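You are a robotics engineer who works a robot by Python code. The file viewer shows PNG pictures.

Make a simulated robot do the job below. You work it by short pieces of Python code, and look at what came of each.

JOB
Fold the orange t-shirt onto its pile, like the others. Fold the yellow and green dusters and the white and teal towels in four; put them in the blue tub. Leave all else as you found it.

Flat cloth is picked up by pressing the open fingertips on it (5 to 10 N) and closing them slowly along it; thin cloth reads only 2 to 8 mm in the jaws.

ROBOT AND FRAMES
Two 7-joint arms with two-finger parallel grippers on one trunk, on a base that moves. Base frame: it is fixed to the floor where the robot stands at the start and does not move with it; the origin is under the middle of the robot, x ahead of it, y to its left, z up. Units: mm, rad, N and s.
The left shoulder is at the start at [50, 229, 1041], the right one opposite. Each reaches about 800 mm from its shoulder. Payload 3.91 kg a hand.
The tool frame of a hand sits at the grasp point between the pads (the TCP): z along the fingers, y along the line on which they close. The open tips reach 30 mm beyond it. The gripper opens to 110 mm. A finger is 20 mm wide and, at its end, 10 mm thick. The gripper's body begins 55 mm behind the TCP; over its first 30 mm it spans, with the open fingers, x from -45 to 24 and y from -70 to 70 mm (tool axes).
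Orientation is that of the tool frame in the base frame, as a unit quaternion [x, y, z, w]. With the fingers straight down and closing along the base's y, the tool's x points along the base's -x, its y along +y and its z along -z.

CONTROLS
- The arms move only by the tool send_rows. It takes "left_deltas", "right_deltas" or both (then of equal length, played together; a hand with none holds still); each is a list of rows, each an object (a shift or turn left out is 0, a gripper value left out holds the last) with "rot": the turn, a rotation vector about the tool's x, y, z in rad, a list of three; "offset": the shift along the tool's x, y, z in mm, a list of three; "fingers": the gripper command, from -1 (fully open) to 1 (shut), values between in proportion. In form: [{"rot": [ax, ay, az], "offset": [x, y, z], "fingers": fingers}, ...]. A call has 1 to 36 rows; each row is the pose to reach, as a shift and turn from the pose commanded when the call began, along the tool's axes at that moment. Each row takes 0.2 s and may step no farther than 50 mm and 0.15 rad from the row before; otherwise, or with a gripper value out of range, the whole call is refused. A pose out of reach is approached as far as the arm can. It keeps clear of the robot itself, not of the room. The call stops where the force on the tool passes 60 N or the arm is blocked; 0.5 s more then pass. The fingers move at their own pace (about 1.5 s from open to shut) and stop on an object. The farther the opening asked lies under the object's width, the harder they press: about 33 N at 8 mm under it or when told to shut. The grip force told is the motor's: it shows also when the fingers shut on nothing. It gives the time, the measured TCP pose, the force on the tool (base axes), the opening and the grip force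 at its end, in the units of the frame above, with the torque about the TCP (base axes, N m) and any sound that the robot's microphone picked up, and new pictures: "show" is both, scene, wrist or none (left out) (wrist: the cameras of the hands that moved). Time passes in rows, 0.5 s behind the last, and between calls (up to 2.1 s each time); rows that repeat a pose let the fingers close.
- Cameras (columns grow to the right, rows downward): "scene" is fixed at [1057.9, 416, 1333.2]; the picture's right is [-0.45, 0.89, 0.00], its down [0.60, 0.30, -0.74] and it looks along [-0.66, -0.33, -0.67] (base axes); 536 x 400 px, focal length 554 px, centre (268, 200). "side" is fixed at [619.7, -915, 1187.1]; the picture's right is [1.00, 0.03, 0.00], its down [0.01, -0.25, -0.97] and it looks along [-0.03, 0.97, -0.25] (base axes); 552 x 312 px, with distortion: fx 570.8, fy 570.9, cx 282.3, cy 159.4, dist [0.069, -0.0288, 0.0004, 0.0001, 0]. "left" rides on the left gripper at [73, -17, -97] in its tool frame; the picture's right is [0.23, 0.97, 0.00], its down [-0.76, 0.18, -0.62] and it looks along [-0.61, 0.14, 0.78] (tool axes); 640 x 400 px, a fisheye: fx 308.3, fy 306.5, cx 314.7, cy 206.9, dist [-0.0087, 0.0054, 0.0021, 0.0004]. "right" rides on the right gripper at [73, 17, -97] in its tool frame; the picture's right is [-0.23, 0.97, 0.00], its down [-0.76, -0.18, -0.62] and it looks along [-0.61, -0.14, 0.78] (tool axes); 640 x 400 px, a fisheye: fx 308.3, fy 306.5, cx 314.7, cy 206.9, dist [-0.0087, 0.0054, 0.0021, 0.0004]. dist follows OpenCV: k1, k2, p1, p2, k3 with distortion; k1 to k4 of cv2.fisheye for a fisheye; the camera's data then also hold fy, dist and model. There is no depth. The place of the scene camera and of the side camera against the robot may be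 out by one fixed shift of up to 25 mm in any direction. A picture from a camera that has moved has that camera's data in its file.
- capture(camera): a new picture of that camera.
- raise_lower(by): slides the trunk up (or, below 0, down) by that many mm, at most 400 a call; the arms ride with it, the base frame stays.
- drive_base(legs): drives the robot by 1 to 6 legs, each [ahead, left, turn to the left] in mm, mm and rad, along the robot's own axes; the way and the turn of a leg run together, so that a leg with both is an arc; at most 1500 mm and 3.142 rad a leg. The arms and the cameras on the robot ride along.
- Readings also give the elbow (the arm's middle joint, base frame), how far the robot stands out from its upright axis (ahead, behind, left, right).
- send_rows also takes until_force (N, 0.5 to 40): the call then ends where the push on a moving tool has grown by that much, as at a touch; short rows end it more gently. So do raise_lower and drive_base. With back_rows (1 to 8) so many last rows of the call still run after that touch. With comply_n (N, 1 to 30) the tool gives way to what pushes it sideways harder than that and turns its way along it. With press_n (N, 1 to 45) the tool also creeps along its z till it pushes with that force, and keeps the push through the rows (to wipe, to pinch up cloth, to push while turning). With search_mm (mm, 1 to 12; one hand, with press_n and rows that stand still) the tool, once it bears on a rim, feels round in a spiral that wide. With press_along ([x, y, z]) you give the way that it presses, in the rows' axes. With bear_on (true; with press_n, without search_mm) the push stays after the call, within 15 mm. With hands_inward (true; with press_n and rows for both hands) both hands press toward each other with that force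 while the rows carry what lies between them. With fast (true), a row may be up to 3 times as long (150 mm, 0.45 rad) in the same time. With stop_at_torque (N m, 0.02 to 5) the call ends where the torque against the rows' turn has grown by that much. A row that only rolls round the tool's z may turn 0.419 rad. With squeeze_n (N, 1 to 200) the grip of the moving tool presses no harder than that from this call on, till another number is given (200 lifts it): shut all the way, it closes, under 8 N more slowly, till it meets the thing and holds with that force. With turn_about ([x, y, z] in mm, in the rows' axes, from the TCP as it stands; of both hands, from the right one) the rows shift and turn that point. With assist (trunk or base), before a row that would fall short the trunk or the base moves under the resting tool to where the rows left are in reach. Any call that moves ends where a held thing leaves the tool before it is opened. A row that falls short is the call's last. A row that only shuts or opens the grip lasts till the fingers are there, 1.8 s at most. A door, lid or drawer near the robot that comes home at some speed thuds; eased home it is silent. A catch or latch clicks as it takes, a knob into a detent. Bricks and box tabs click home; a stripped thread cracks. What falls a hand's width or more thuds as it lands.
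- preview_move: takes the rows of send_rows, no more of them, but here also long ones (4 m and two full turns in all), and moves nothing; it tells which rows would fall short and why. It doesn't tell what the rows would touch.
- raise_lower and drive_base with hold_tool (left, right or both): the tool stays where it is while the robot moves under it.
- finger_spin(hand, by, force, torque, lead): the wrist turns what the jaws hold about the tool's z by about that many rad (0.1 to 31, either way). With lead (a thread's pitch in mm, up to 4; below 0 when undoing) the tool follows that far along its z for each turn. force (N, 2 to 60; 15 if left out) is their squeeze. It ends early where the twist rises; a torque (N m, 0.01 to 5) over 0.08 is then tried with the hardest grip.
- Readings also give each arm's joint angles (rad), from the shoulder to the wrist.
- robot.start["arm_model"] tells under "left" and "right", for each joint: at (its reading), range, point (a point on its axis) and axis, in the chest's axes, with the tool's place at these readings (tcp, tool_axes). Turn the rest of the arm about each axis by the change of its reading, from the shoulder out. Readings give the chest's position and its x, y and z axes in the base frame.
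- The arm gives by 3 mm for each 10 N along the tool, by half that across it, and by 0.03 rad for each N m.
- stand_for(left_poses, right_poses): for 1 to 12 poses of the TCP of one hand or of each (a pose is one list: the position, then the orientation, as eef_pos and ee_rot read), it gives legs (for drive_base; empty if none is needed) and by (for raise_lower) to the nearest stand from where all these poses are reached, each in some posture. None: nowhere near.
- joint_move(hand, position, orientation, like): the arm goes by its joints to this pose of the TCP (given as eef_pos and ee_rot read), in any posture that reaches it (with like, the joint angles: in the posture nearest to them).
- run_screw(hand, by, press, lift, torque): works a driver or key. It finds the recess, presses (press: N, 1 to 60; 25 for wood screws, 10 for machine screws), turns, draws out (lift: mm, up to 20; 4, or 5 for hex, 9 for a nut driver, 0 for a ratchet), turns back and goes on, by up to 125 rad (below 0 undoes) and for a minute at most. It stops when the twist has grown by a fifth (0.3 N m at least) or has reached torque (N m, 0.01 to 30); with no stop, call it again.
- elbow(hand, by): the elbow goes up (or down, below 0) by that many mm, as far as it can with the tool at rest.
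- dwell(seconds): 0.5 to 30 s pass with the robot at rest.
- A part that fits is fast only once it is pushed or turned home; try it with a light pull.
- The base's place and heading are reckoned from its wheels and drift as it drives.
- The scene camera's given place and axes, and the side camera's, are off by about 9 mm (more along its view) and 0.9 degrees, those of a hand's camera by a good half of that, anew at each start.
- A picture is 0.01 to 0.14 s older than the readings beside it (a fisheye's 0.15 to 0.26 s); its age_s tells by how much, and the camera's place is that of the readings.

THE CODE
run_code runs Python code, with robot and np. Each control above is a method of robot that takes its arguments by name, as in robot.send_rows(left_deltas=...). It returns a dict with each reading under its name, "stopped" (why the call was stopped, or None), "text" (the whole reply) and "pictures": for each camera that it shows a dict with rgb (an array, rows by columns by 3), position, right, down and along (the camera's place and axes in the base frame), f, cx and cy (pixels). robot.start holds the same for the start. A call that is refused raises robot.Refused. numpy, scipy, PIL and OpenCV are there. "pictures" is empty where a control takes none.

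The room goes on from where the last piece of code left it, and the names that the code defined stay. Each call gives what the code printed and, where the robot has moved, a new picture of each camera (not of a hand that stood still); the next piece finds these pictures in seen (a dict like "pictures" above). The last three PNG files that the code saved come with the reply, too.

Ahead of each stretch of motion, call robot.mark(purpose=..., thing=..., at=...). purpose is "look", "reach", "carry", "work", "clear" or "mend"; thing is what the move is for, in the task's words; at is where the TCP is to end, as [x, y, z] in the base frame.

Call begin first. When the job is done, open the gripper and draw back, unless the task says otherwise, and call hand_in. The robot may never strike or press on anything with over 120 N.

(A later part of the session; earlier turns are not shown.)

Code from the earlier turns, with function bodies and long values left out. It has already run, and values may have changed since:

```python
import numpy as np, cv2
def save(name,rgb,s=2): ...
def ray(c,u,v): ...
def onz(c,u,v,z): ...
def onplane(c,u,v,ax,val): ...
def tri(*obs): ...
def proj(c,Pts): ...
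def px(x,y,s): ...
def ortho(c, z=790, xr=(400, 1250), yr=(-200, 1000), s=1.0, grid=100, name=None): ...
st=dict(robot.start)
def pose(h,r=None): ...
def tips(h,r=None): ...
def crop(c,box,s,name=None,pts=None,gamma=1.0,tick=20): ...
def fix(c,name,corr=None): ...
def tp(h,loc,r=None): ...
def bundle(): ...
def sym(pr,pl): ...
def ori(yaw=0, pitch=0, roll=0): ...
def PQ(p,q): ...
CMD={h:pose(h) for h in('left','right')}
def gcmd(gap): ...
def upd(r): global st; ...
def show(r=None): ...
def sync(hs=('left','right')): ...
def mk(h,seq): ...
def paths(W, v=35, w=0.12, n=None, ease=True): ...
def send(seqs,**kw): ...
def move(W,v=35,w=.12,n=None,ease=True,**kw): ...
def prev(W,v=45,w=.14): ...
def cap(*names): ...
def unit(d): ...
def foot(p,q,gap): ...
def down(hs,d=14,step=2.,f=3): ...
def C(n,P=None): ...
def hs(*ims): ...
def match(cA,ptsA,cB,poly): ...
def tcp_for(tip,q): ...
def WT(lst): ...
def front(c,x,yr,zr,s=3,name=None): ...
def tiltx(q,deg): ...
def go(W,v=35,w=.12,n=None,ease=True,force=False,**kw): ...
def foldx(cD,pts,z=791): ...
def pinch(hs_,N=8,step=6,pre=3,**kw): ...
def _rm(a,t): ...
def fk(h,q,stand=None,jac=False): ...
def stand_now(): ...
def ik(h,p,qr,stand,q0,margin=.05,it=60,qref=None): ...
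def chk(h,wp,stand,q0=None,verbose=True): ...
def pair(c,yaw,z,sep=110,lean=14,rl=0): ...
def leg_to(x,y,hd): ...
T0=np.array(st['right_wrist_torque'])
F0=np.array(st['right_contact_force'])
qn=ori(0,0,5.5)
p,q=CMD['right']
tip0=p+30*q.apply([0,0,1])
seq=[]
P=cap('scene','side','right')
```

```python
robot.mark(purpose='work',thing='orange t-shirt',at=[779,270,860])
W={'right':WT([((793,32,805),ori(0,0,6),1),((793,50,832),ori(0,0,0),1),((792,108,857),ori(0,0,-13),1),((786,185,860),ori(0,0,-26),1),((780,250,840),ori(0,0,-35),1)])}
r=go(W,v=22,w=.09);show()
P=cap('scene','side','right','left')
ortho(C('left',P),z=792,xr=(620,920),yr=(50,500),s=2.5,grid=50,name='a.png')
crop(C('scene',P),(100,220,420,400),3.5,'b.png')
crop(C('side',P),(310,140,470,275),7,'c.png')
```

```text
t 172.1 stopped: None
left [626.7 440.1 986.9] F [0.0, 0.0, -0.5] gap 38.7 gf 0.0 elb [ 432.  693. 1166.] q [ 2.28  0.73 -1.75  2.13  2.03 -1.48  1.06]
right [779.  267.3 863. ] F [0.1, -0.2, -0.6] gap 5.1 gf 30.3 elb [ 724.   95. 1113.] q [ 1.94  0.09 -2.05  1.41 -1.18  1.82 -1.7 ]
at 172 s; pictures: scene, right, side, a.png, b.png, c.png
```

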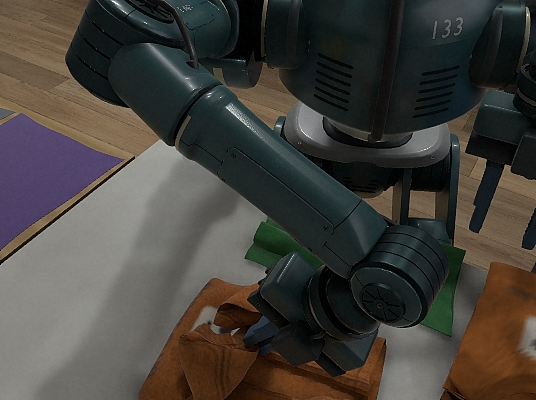

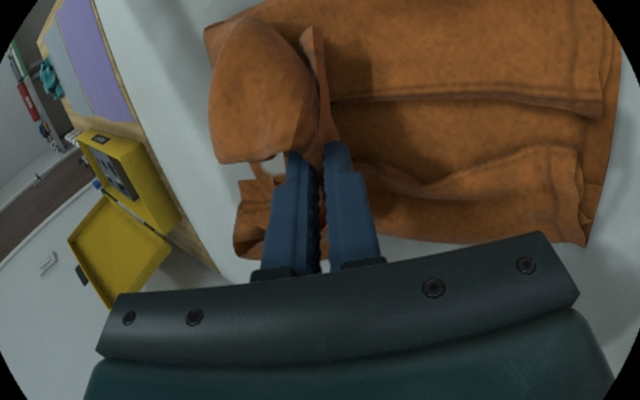

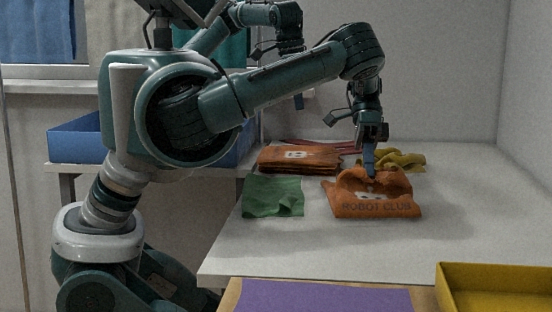

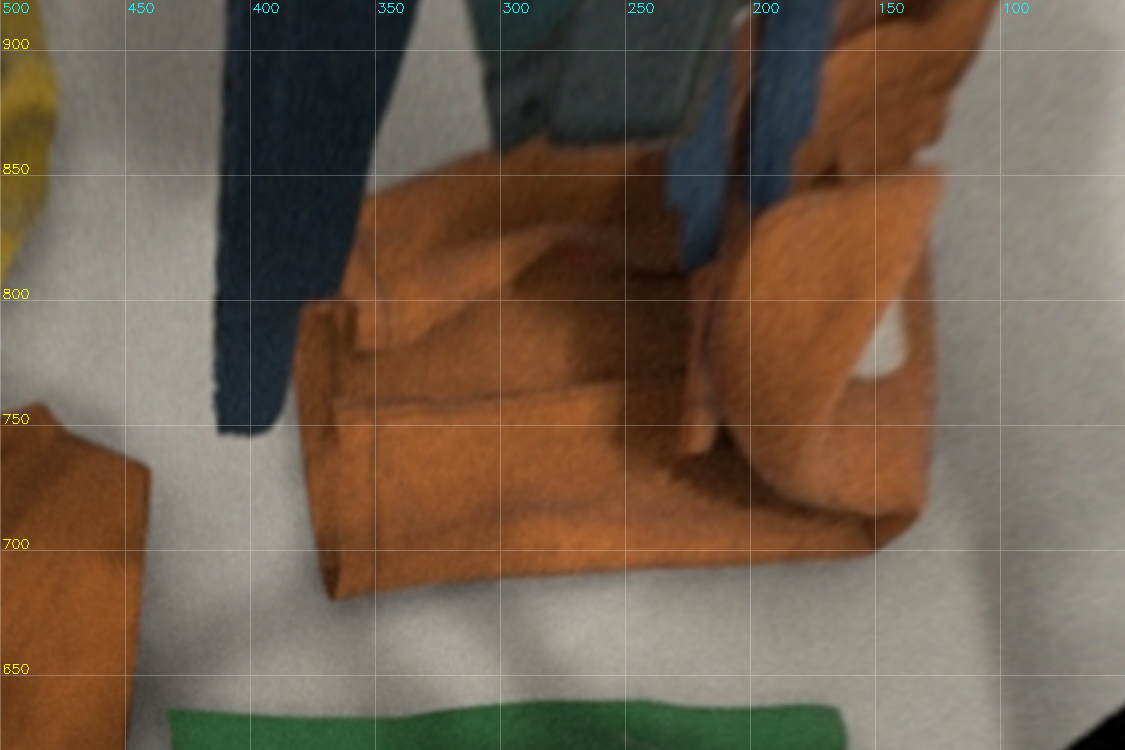

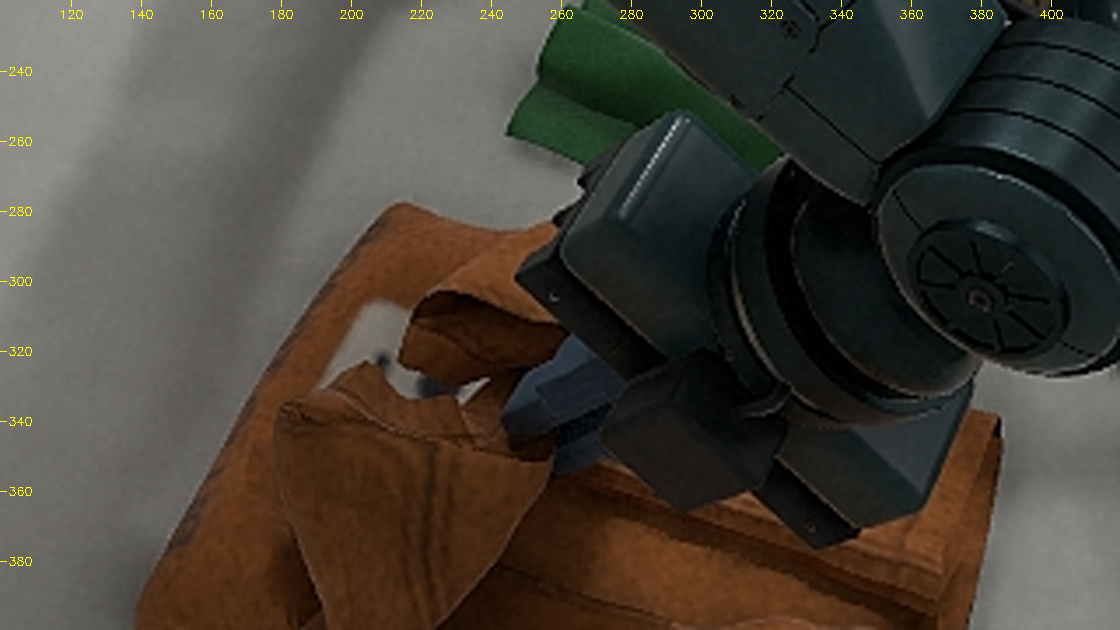

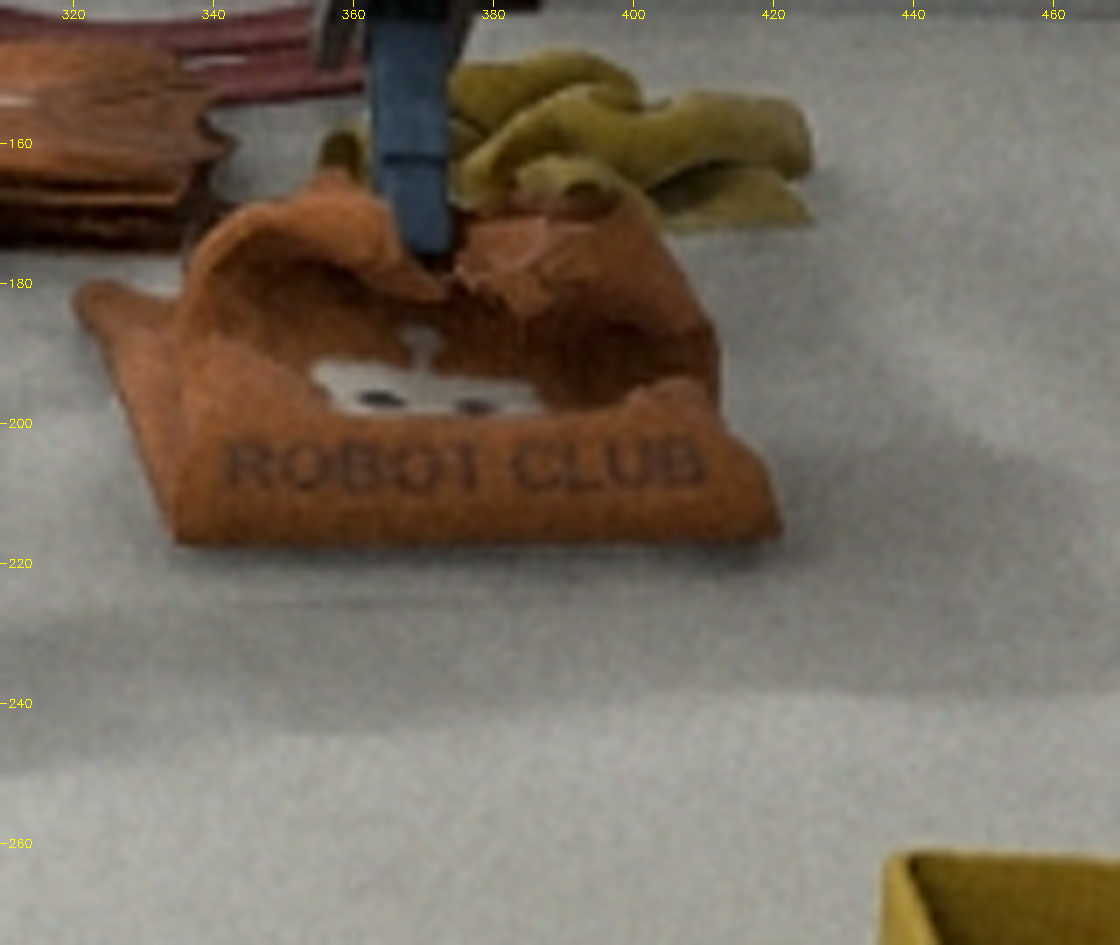

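```python
sc=C('scene');sd_=C('side');lf=C('left',P)
for z in (790,800,810):
    print(z,'scene',[np.round(onz(sc,u,v,z)) for u,v in [(212,278),(180,320),(139,392)]],'side',[np.round(onz(sd_,u,v,z)) for u,v in [(335,216),(421,216)]])
print(tri((sc,213,278),(sd_,336,205)))
ortho(sc,z=800,xr=(620,920),yr=(50,500),s=2.5,grid=50,name='a.png')
```

```text
790 scene [array([693., 140., 790.]), array([766., 139., 790.]), array([863., 151., 790.])] side [array([703., 145., 790.]), array([873., 149., 790.])]
800 scene [array([700., 144., 800.]), array([771., 144., 800.]), array([867., 155., 800.])] side [array([701., 118., 800.]), array([866., 122., 800.])]
810 scene [array([707., 149., 810.]), array([777., 148., 810.]), array([870., 160., 810.])] side [array([699.,  91., 810.]), array([860.,  95., 810.])]
(array([705.9, 150.6, 810.6]), [0.9, 0.9])
at 172 s; pictures: a.png
```

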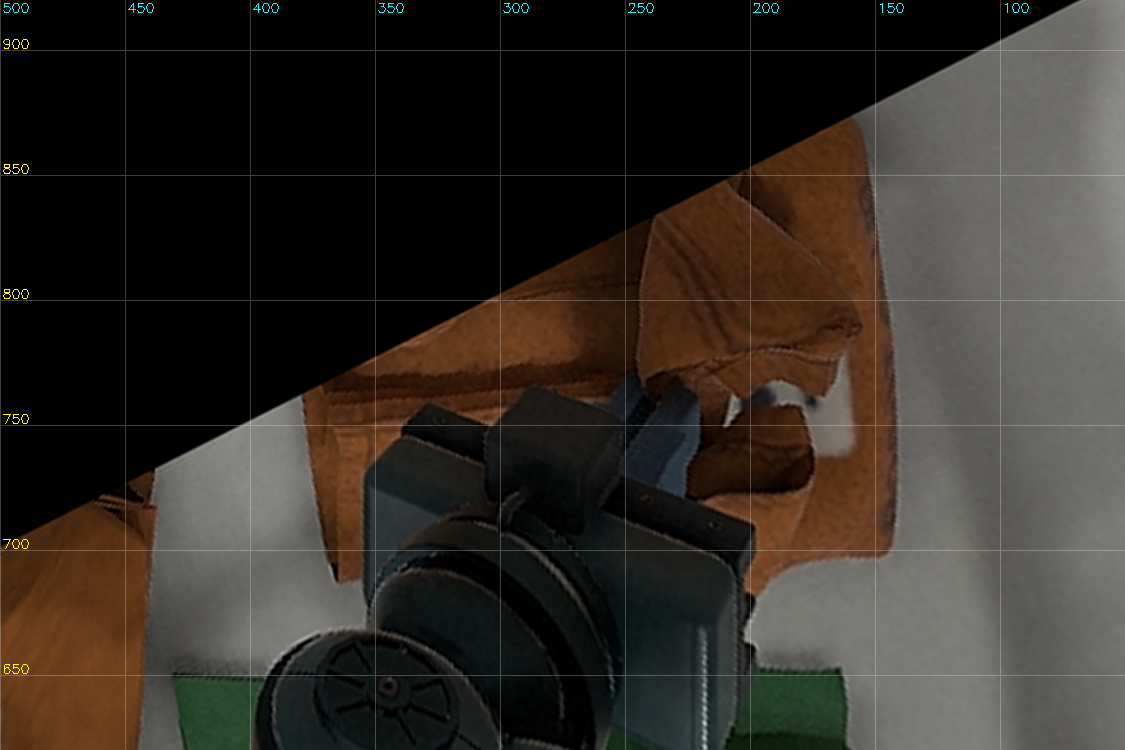

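```python
robot.mark(purpose='work',thing='orange t-shirt',at=[770,341,843])
W={'right':WT([((775,288,830),ori(0,0,-40),1),((770,320,821),ori(0,0,-45),1)])}
r=go(W,v=16,w=.09);show()
P=cap('scene','side','right','left')
ortho(C('left',P),z=797,xr=(620,920),yr=(50,500),s=2.5,grid=50,name='a.png')
ortho(C('scene',P),z=800,xr=(620,920),yr=(50,500),s=2.5,grid=50,name='b.png')
crop(C('side',P),(310,140,470,275),7,'c.png')
```

```text
t 173.8 stopped: None
left [626.7 440.  987. ] F [0.0, -0.1, -0.2] gap 38.7 gf 0.1 elb [ 432.  693. 1166.] q [ 2.28  0.72 -1.75  2.13  2.03 -1.48  1.06]
right [769.4 340.7 840.3] F [0.7, -0.1, -0.8] gap 5.1 gf 29.7 elb [ 690.  198. 1060.] q [ 1.78 -0.27 -2.11  0.93 -1.2   2.01 -1.81]
at 174 s; pictures: scene, right, side, a.png, b.png, c.png
```

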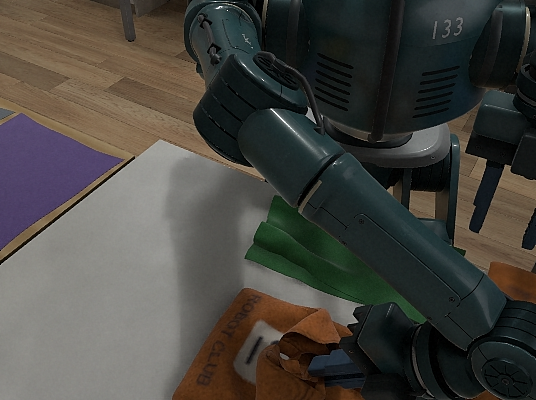

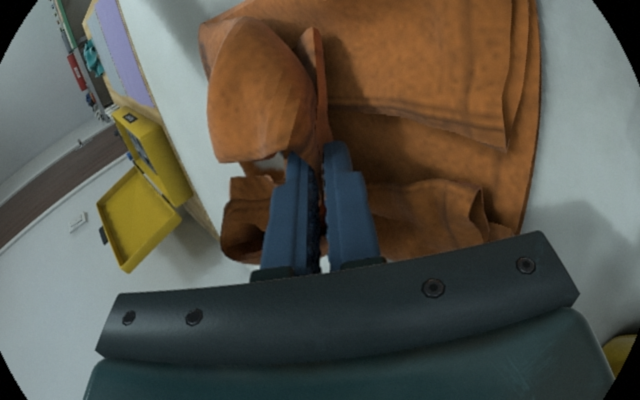

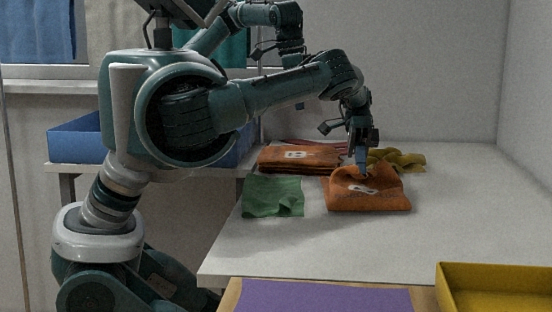

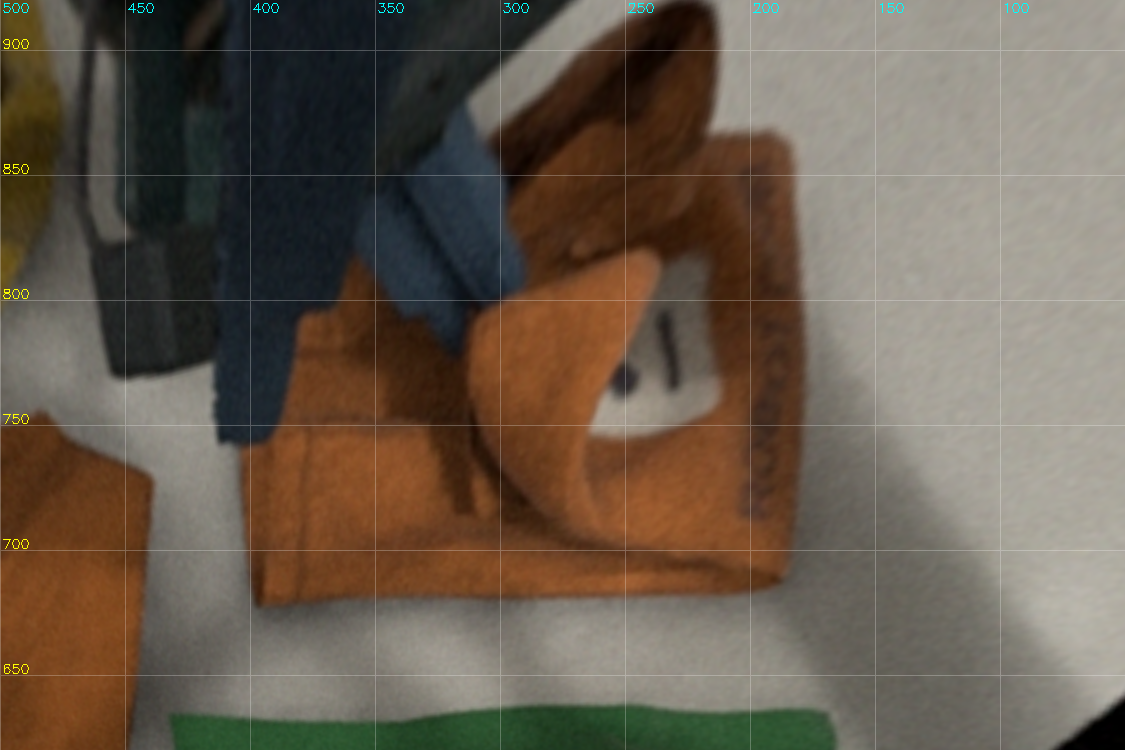

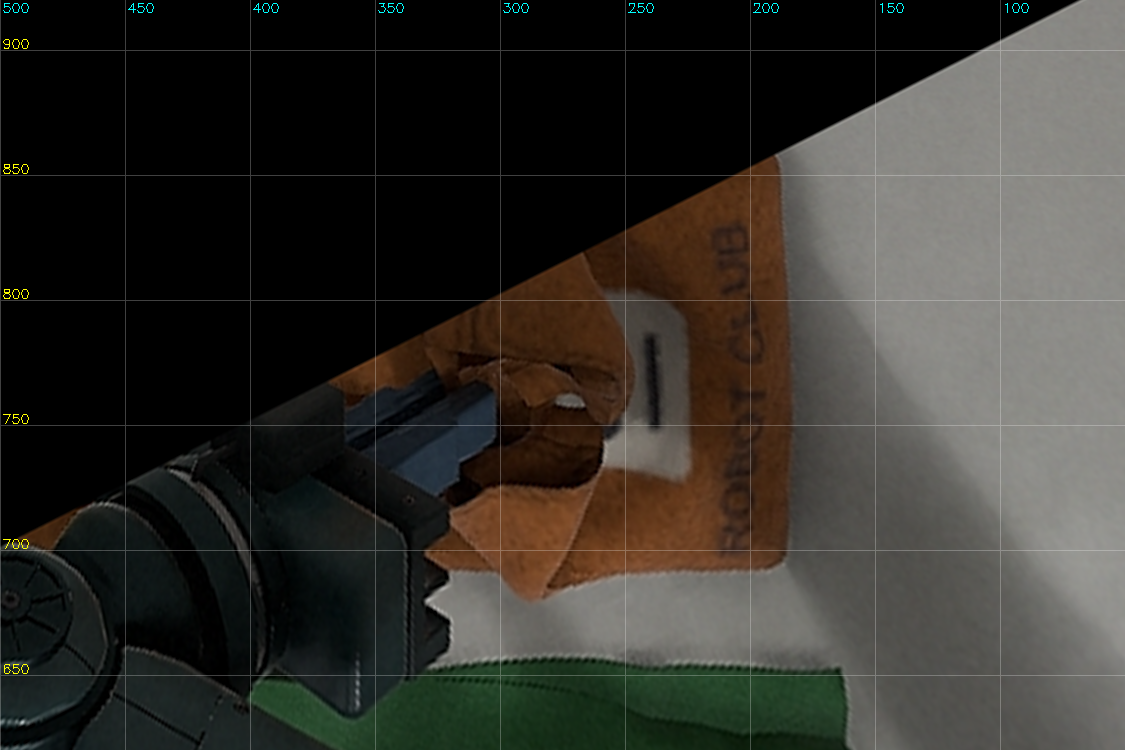

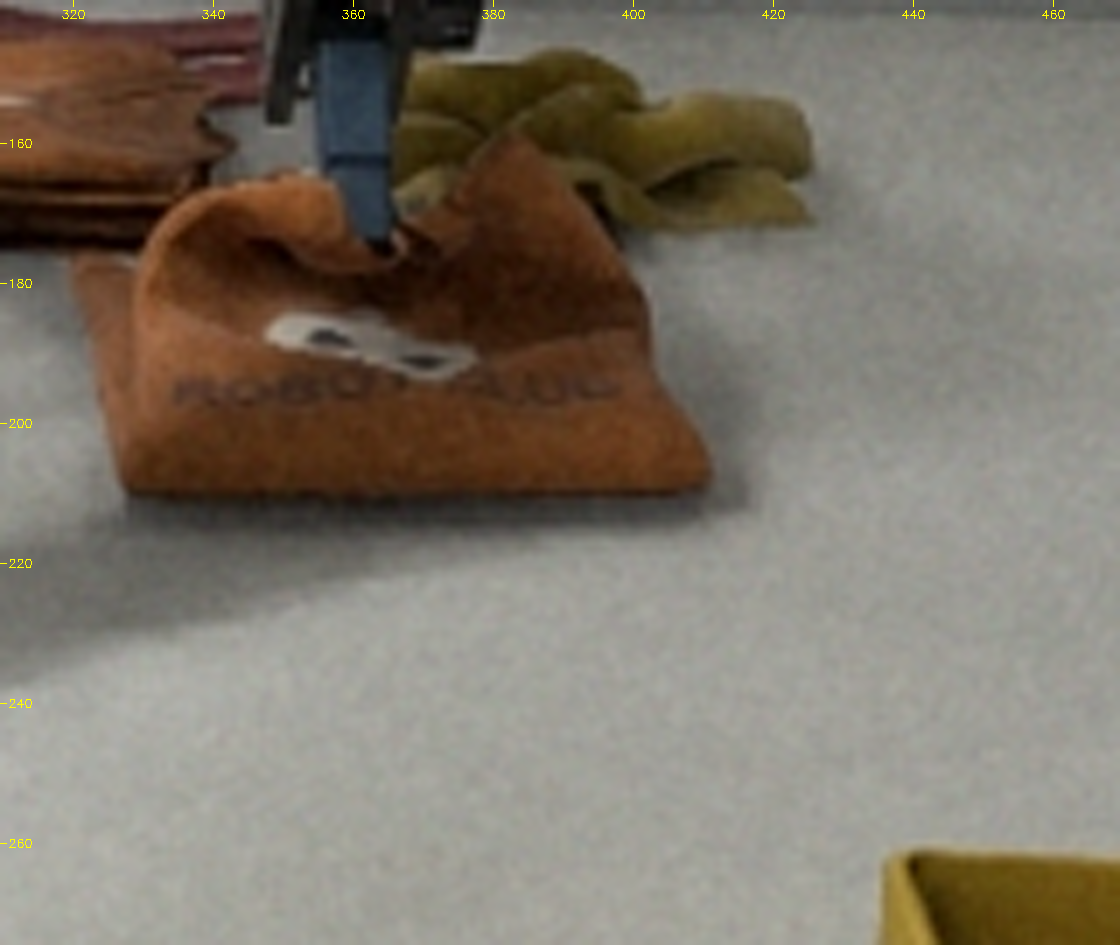

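```python
robot.mark(purpose='work',thing='orange t-shirt',at=[770,350,868])
W={'right':WT([((771,326,836),ori(0,3,-42),1),((771,331,846),ori(0,5,-39),1)])}
r=go(W,v=12,w=.09)
if r:
    P1=cap('scene','left')
    robot.mark(purpose='clear',thing='orange t-shirt',at=[768,385,925])
    p,q=CMD['right']
    r=send({'right':[(p,q,gcmd(28))]})
    W={'right':WT([((770,352,858),ori(0,5,-30),gcmd(32)),((768,378,895),ori(0,5,-14),gcmd(36))])}
    r=go(W,v=22,w=.12);show()
    P=cap('scene','side','right','left')
    ortho(C('left',P),z=797,xr=(620,920),yr=(50,500),s=2.5,grid=50,name='a.png')
    ortho(C('right',P),z=800,xr=(620,920),yr=(50,500),s=2.5,grid=50,name='b.png')
    crop(C('side',P),(310,140,470,275),7,'c.png')
```

```text
t 177.2 stopped: None
left [626.7 440.2 987. ] F [0.2, 0.4, 0.1] gap 38.7 gf 0.0 elb [ 431.  693. 1165.] q [ 2.28  0.73 -1.75  2.13  2.03 -1.48  1.06]
right [764.2 385.5 922.9] F [0.0, -0.4, -0.2] gap 34.9 gf 0.1 elb [ 702.  134. 1132.] q [ 2.   -0.05 -1.86  1.22 -1.17  1.68 -1.68]
at 177 s; pictures: scene, right, side, a.png, b.png, c.png
```

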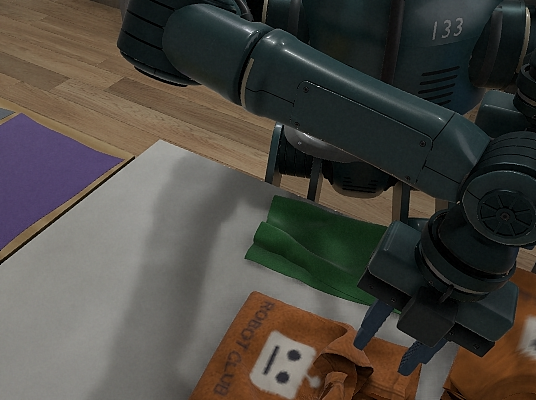

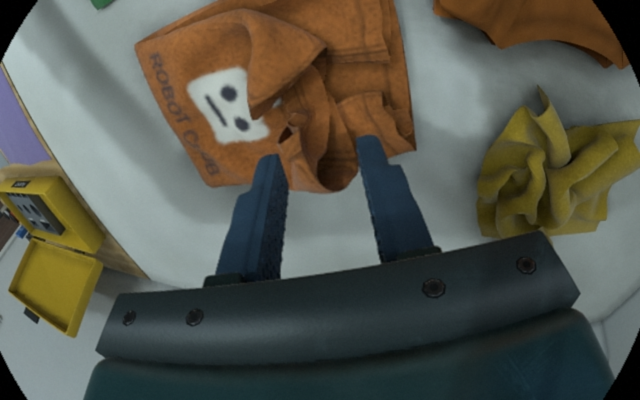

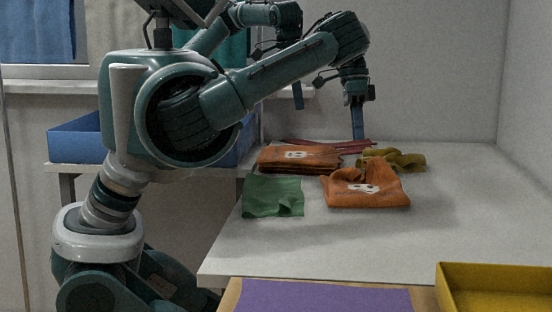

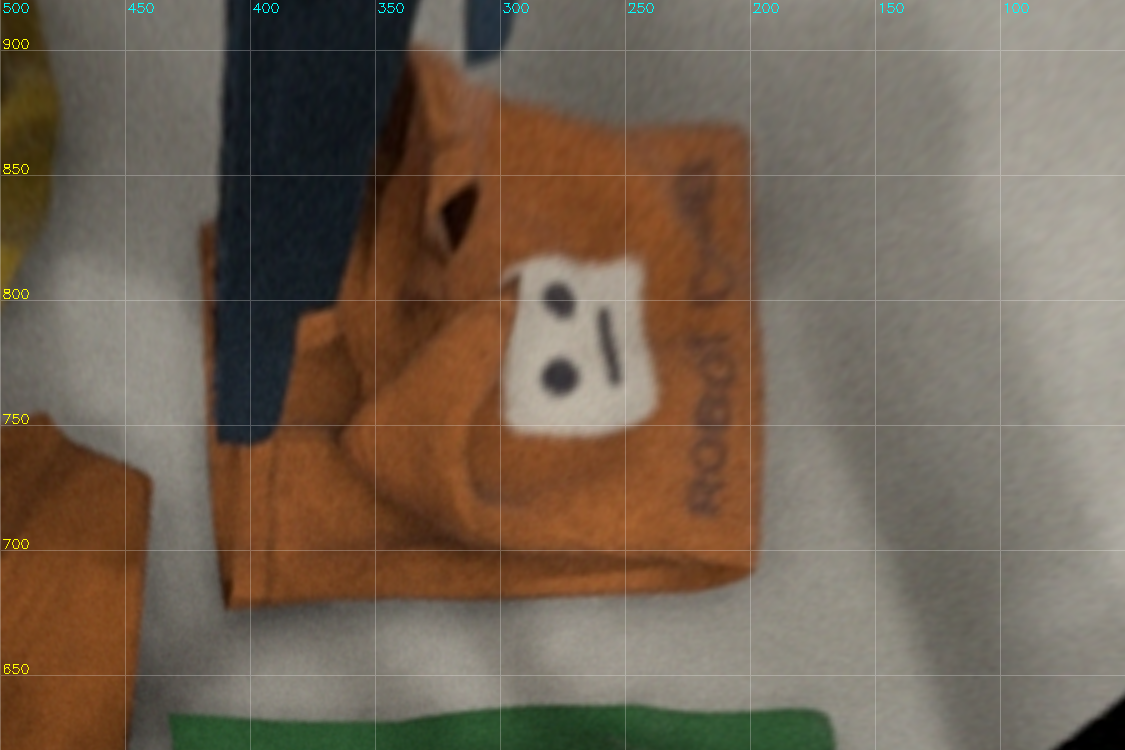

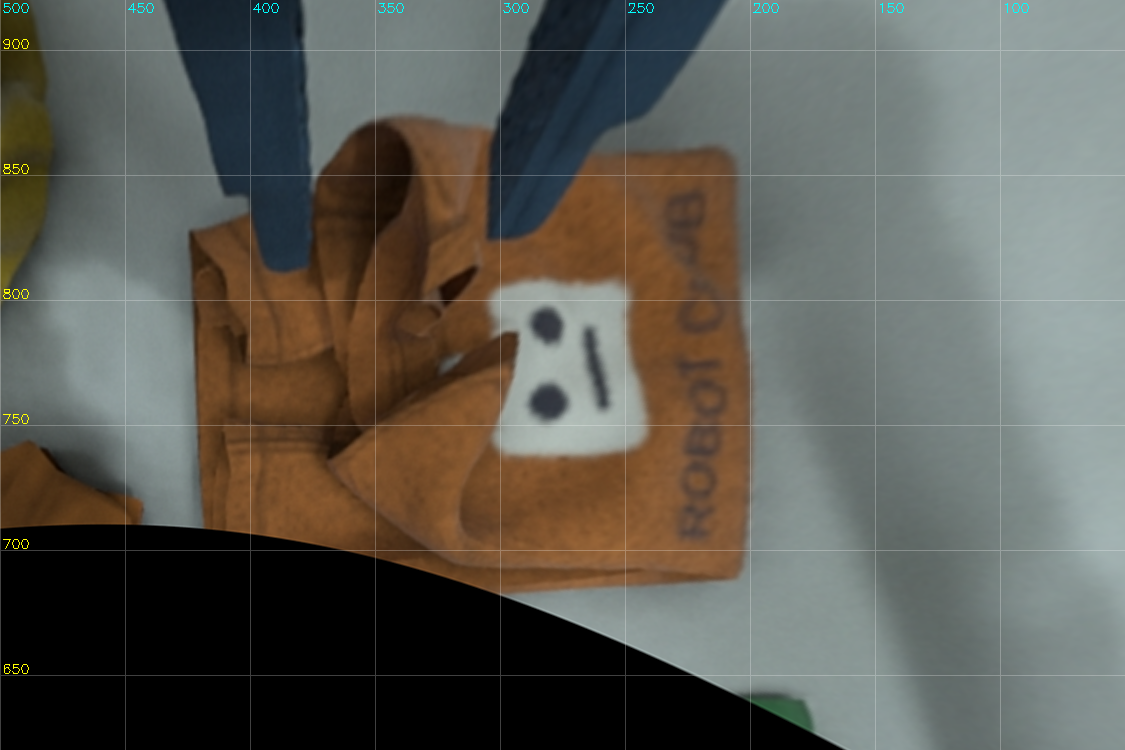

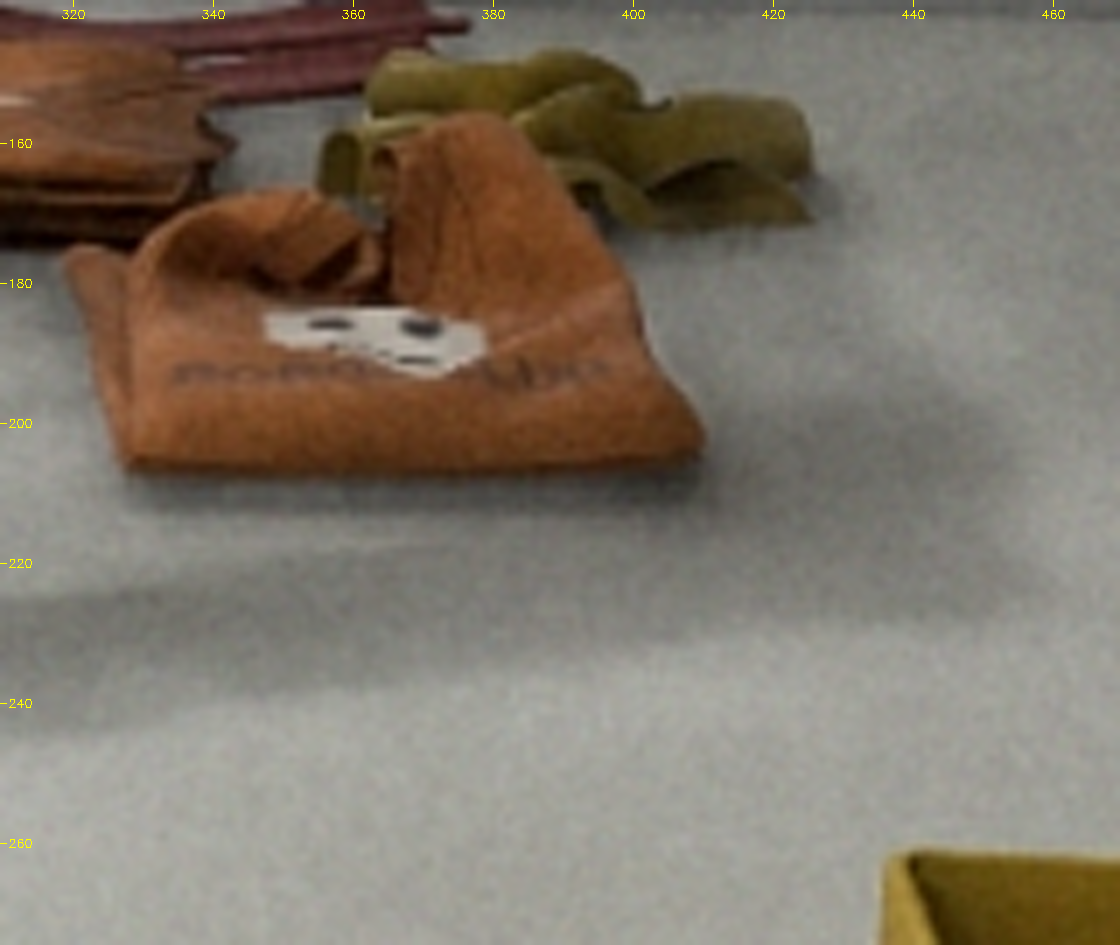

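```python
R_=C('right');L_=C('left',P);S_=C('scene');D_=C('side')
crop(R_,(130,0,430,200),4,'a.png')
crop(S_,(220,280,440,400),5,'b.png')
crop(L_,(80,60,280,220),6,'c.png',gamma=.8)
```

```text
at 177 s; pictures: a.png, b.png, c.png
```

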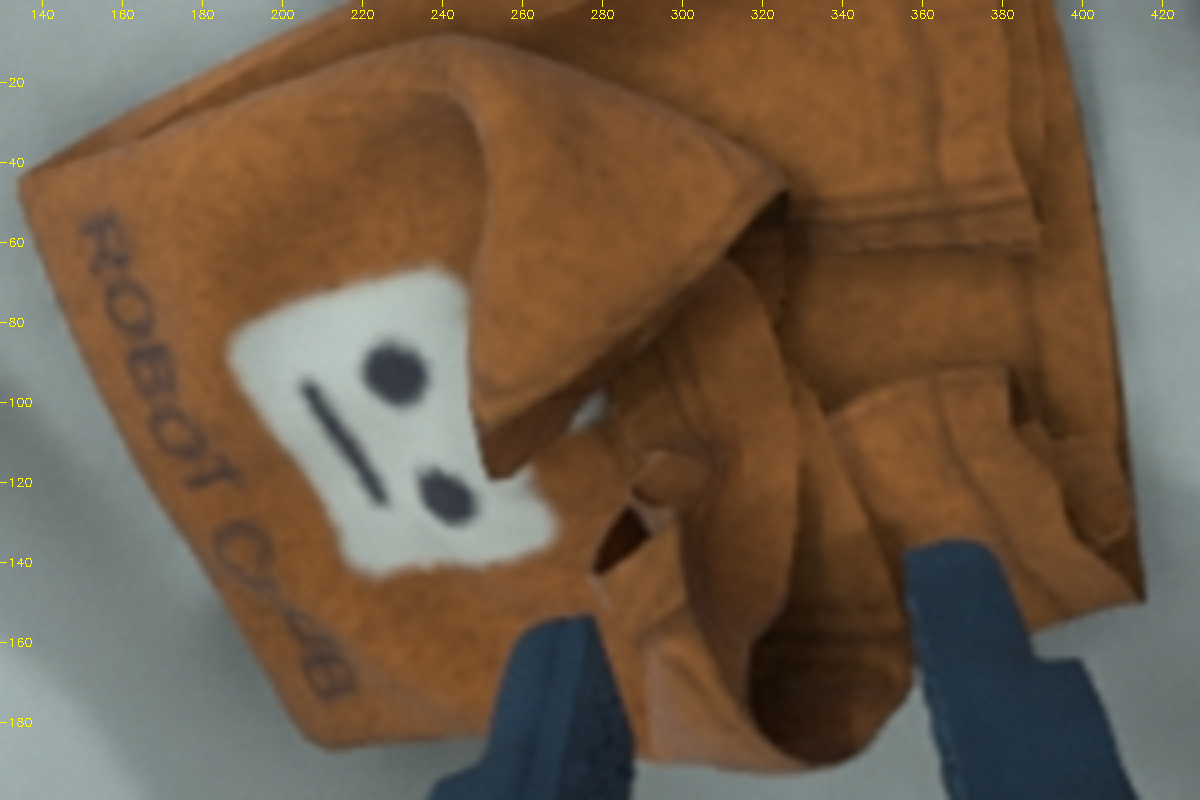

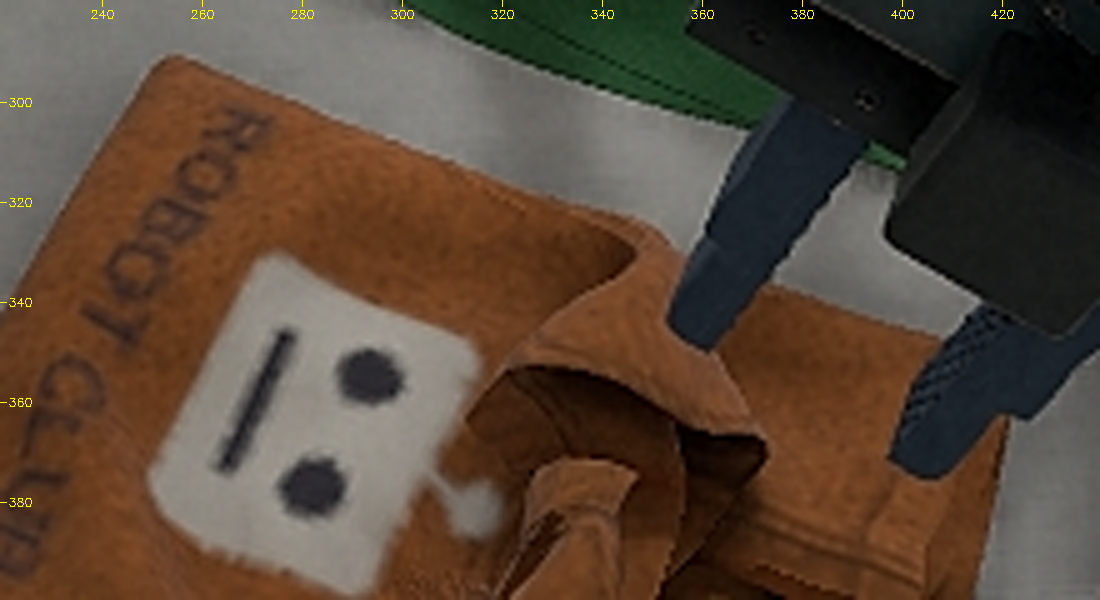

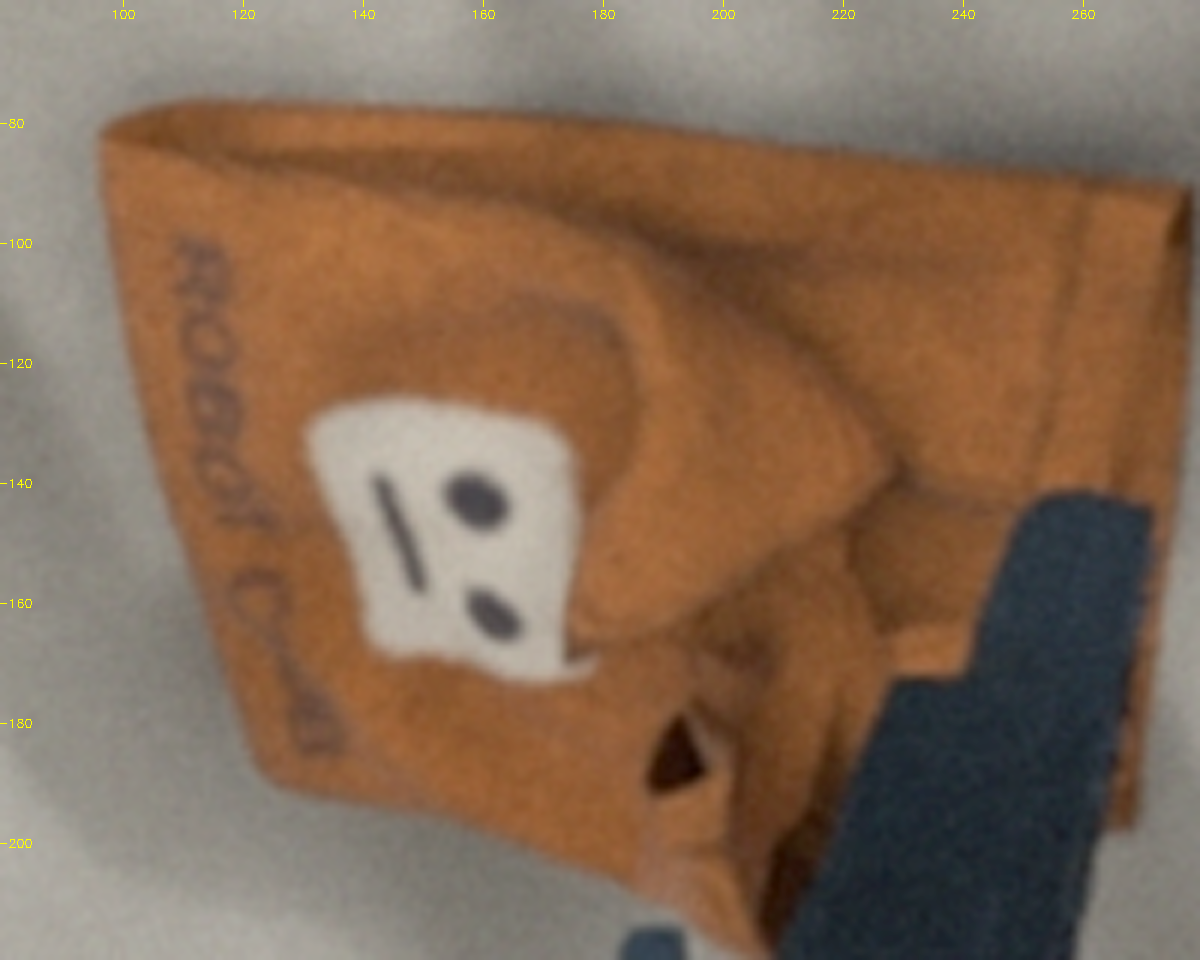

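```python
pts={'eye1':[(R_,228,93),(S_,293.5,354.5),(L_,158.5,143)],
'eye2':[(R_,241,123.5),(S_,282,377),(L_,161.5,162)],
'mouth1':[(R_,206,95),(S_,277,345.5),(L_,142.5,139)],
'mouth2':[(R_,225,125),(S_,264.5,374),(L_,149.5,157.5)],
'face corner':[(R_,187,86),(S_,273,331),(L_,130.5,130)],
'near collar pt':[(R_,252,118),(S_,313,364),(L_,174,169)],
'near shoulder':[(R_,248,99),(S_,321,353),(L_,175,163)],
'dogear end':[(R_,326,47),(S_,372,368),(L_,229,138)],
'far collar':[(R_,287,123),(S_,327,374),(L_,194,177)],
'fold near':[(R_,134,44),(S_,253,291),(L_,96,82)],
'hem near':[(S_,421,363),(L_,278,91)],
'hem far':[(R_,415,150),(L_,268,198)]}
for k,v in pts.items(): print(k,tri(*v))
```

```text
eye1 (array([757.6, 283.3, 807.9]), [2.4, 0.5, 2.0])
eye2 (array([787.4, 283.6, 807.4]), [2.3, 0.4, 2.0])
mouth1 (array([755.3, 262. , 807.6]), [2.4, 0.4, 2.1])
mouth2 (array([789.3, 263.5, 801.3]), [1.9, 0.1, 1.8])
face corner (array([742. , 250. , 810.8]), [2.3, 0.5, 2.5])
near collar pt (array([772. , 310.9, 831.1]), [2.0, 0.3, 1.8])
near shoulder (array([757.5, 314.5, 834.1]), [3.8, 1.2, 3.2])
dogear end (array([735.2, 367.6, 808.3]), [3.4, 2.9, 1.1])
far collar (array([778.5, 333.2, 832. ]), [4.7, 5.2, 1.4])
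fold near (array([690.9, 198.2, 795. ]), [2.7, 0.8, 2.2])
hem near (array([685.6, 409.4, 780. ]), [0.7, 0.7])
hem far (array([827.8, 421.6, 799.4]), [2.1, 2.1])
at 177 s; pictures: none, as the robot has not moved
```

```python
robot.mark(purpose='reach',thing='orange t-shirt',at=[775,200,820])
qp=ori(0,0,38)
W={'right':WT([((772,300,900),ori(0,3,8),gcmd(20)),((775,225,850),ori(0,0,30),1),((775,219,812),qp,1)]),
   'left':WT([((660,440,940),ori(-25,10,0),gcmd(25)),((745,360,905),ori(-68,10,0),gcmd(10)),((779,290,850),ori(-90,8,0),1)])}
print(chk('left',W['left'],stand_now()));print(chk('right',W['right'],stand_now()))
prev(W)
```

```text
l [655. 442. 970.] err 0 0.00 q [ 2.16  0.73 -1.72  2.05  1.97 -1.44  0.57] elb [ 449.  699. 1141.] wr [ 625.  456. 1157.]
l [743. 365. 935.] err 0 0.00 q [ 1.93  0.39 -1.66  1.66  1.95 -1.42 -0.23] elb [ 544.  631. 1110.] wr [ 731.  395. 1122.]
l [779. 294. 880.] err 0 0.00 q [ 1.8   0.11 -1.68  1.39  1.89 -1.41 -0.61] elb [ 594.  557. 1076.] wr [ 779.  321. 1068.]
(np.float64(0.010224479794915992), array([ 1.79914322,  0.10737579, -1.68157039,  1.39366992,  1.88912915,
       -1.41309241, -0.60755348]))
r [770. 296. 930.] err 0 0.00 q [ 2.03  0.49 -1.79  1.76 -1.22  1.37 -1.62] elb [ 725.  -29. 1129.] wr [ 760.  269. 1117.]
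r [775. 210. 876.] err 0 0.00 q [ 1.85  1.01 -1.79  2.06 -1.29  1.01 -1.85] elb [ 684. -172. 1053.] wr [ 775.  115. 1041.]
r [775. 201. 836.] err 0 0.00 q [ 1.71  1.11 -1.81  2.09 -1.32  0.81 -1.98] elb [ 668. -195. 1025.] wr [775.  84. 985.]
(np.float64(0.35030677480048794), array([ 1.71103648,  1.1125742 , -1.81260205,  2.09418827, -1.32305844,
        0.81424127, -1.98397403]))
13 rows: every row is in reach
at 177 s; pictures: scene, side
```

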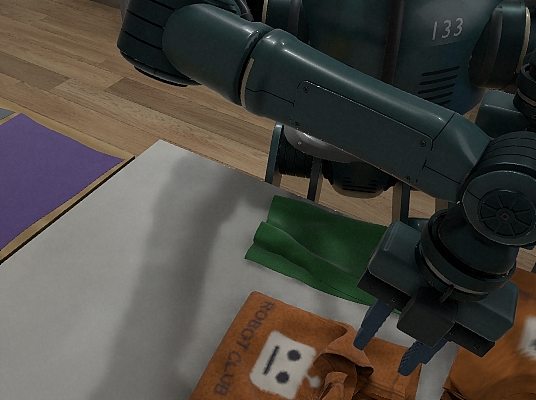

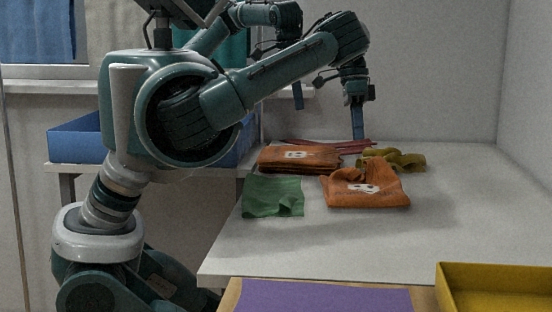

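```python
r=go(W,v=35,w=.13)
r=down(['right'],d=30,step=3,f=3);show()
P=cap('scene','side','right','left')
p,q=pose('left')
crop(C('left',P),(140,0,500,300),3,'a.png',pts=np.array(foot(p-[0,0,38],q,0)))
crop(C('side',P),(310,120,470,235),7,'c.png')
```

```text
t 182.3 stopped: stopped in row 7 (right hand): the force on the tool changed by as much as was asked; the commanded pose now lies on the row's line, as far along as the tool got
left [778.2 293.2 879.4] F [-0.3, 0.1, -0.3] gap 0.0 gf 24.4 elb [ 594.  557. 1073.] q [ 1.79  0.11 -1.67  1.39  1.89 -1.42 -0.61]
right [774.7 201.1 819.5] F [0.4, -1.6, 3.7] gap 0.0 gf 25.0 elb [ 670. -193. 1017.] q [ 1.67  1.11 -1.81  2.09 -1.35  0.79 -1.99]
at 182 s; pictures: scene, right, left, side, a.png, c.png
```

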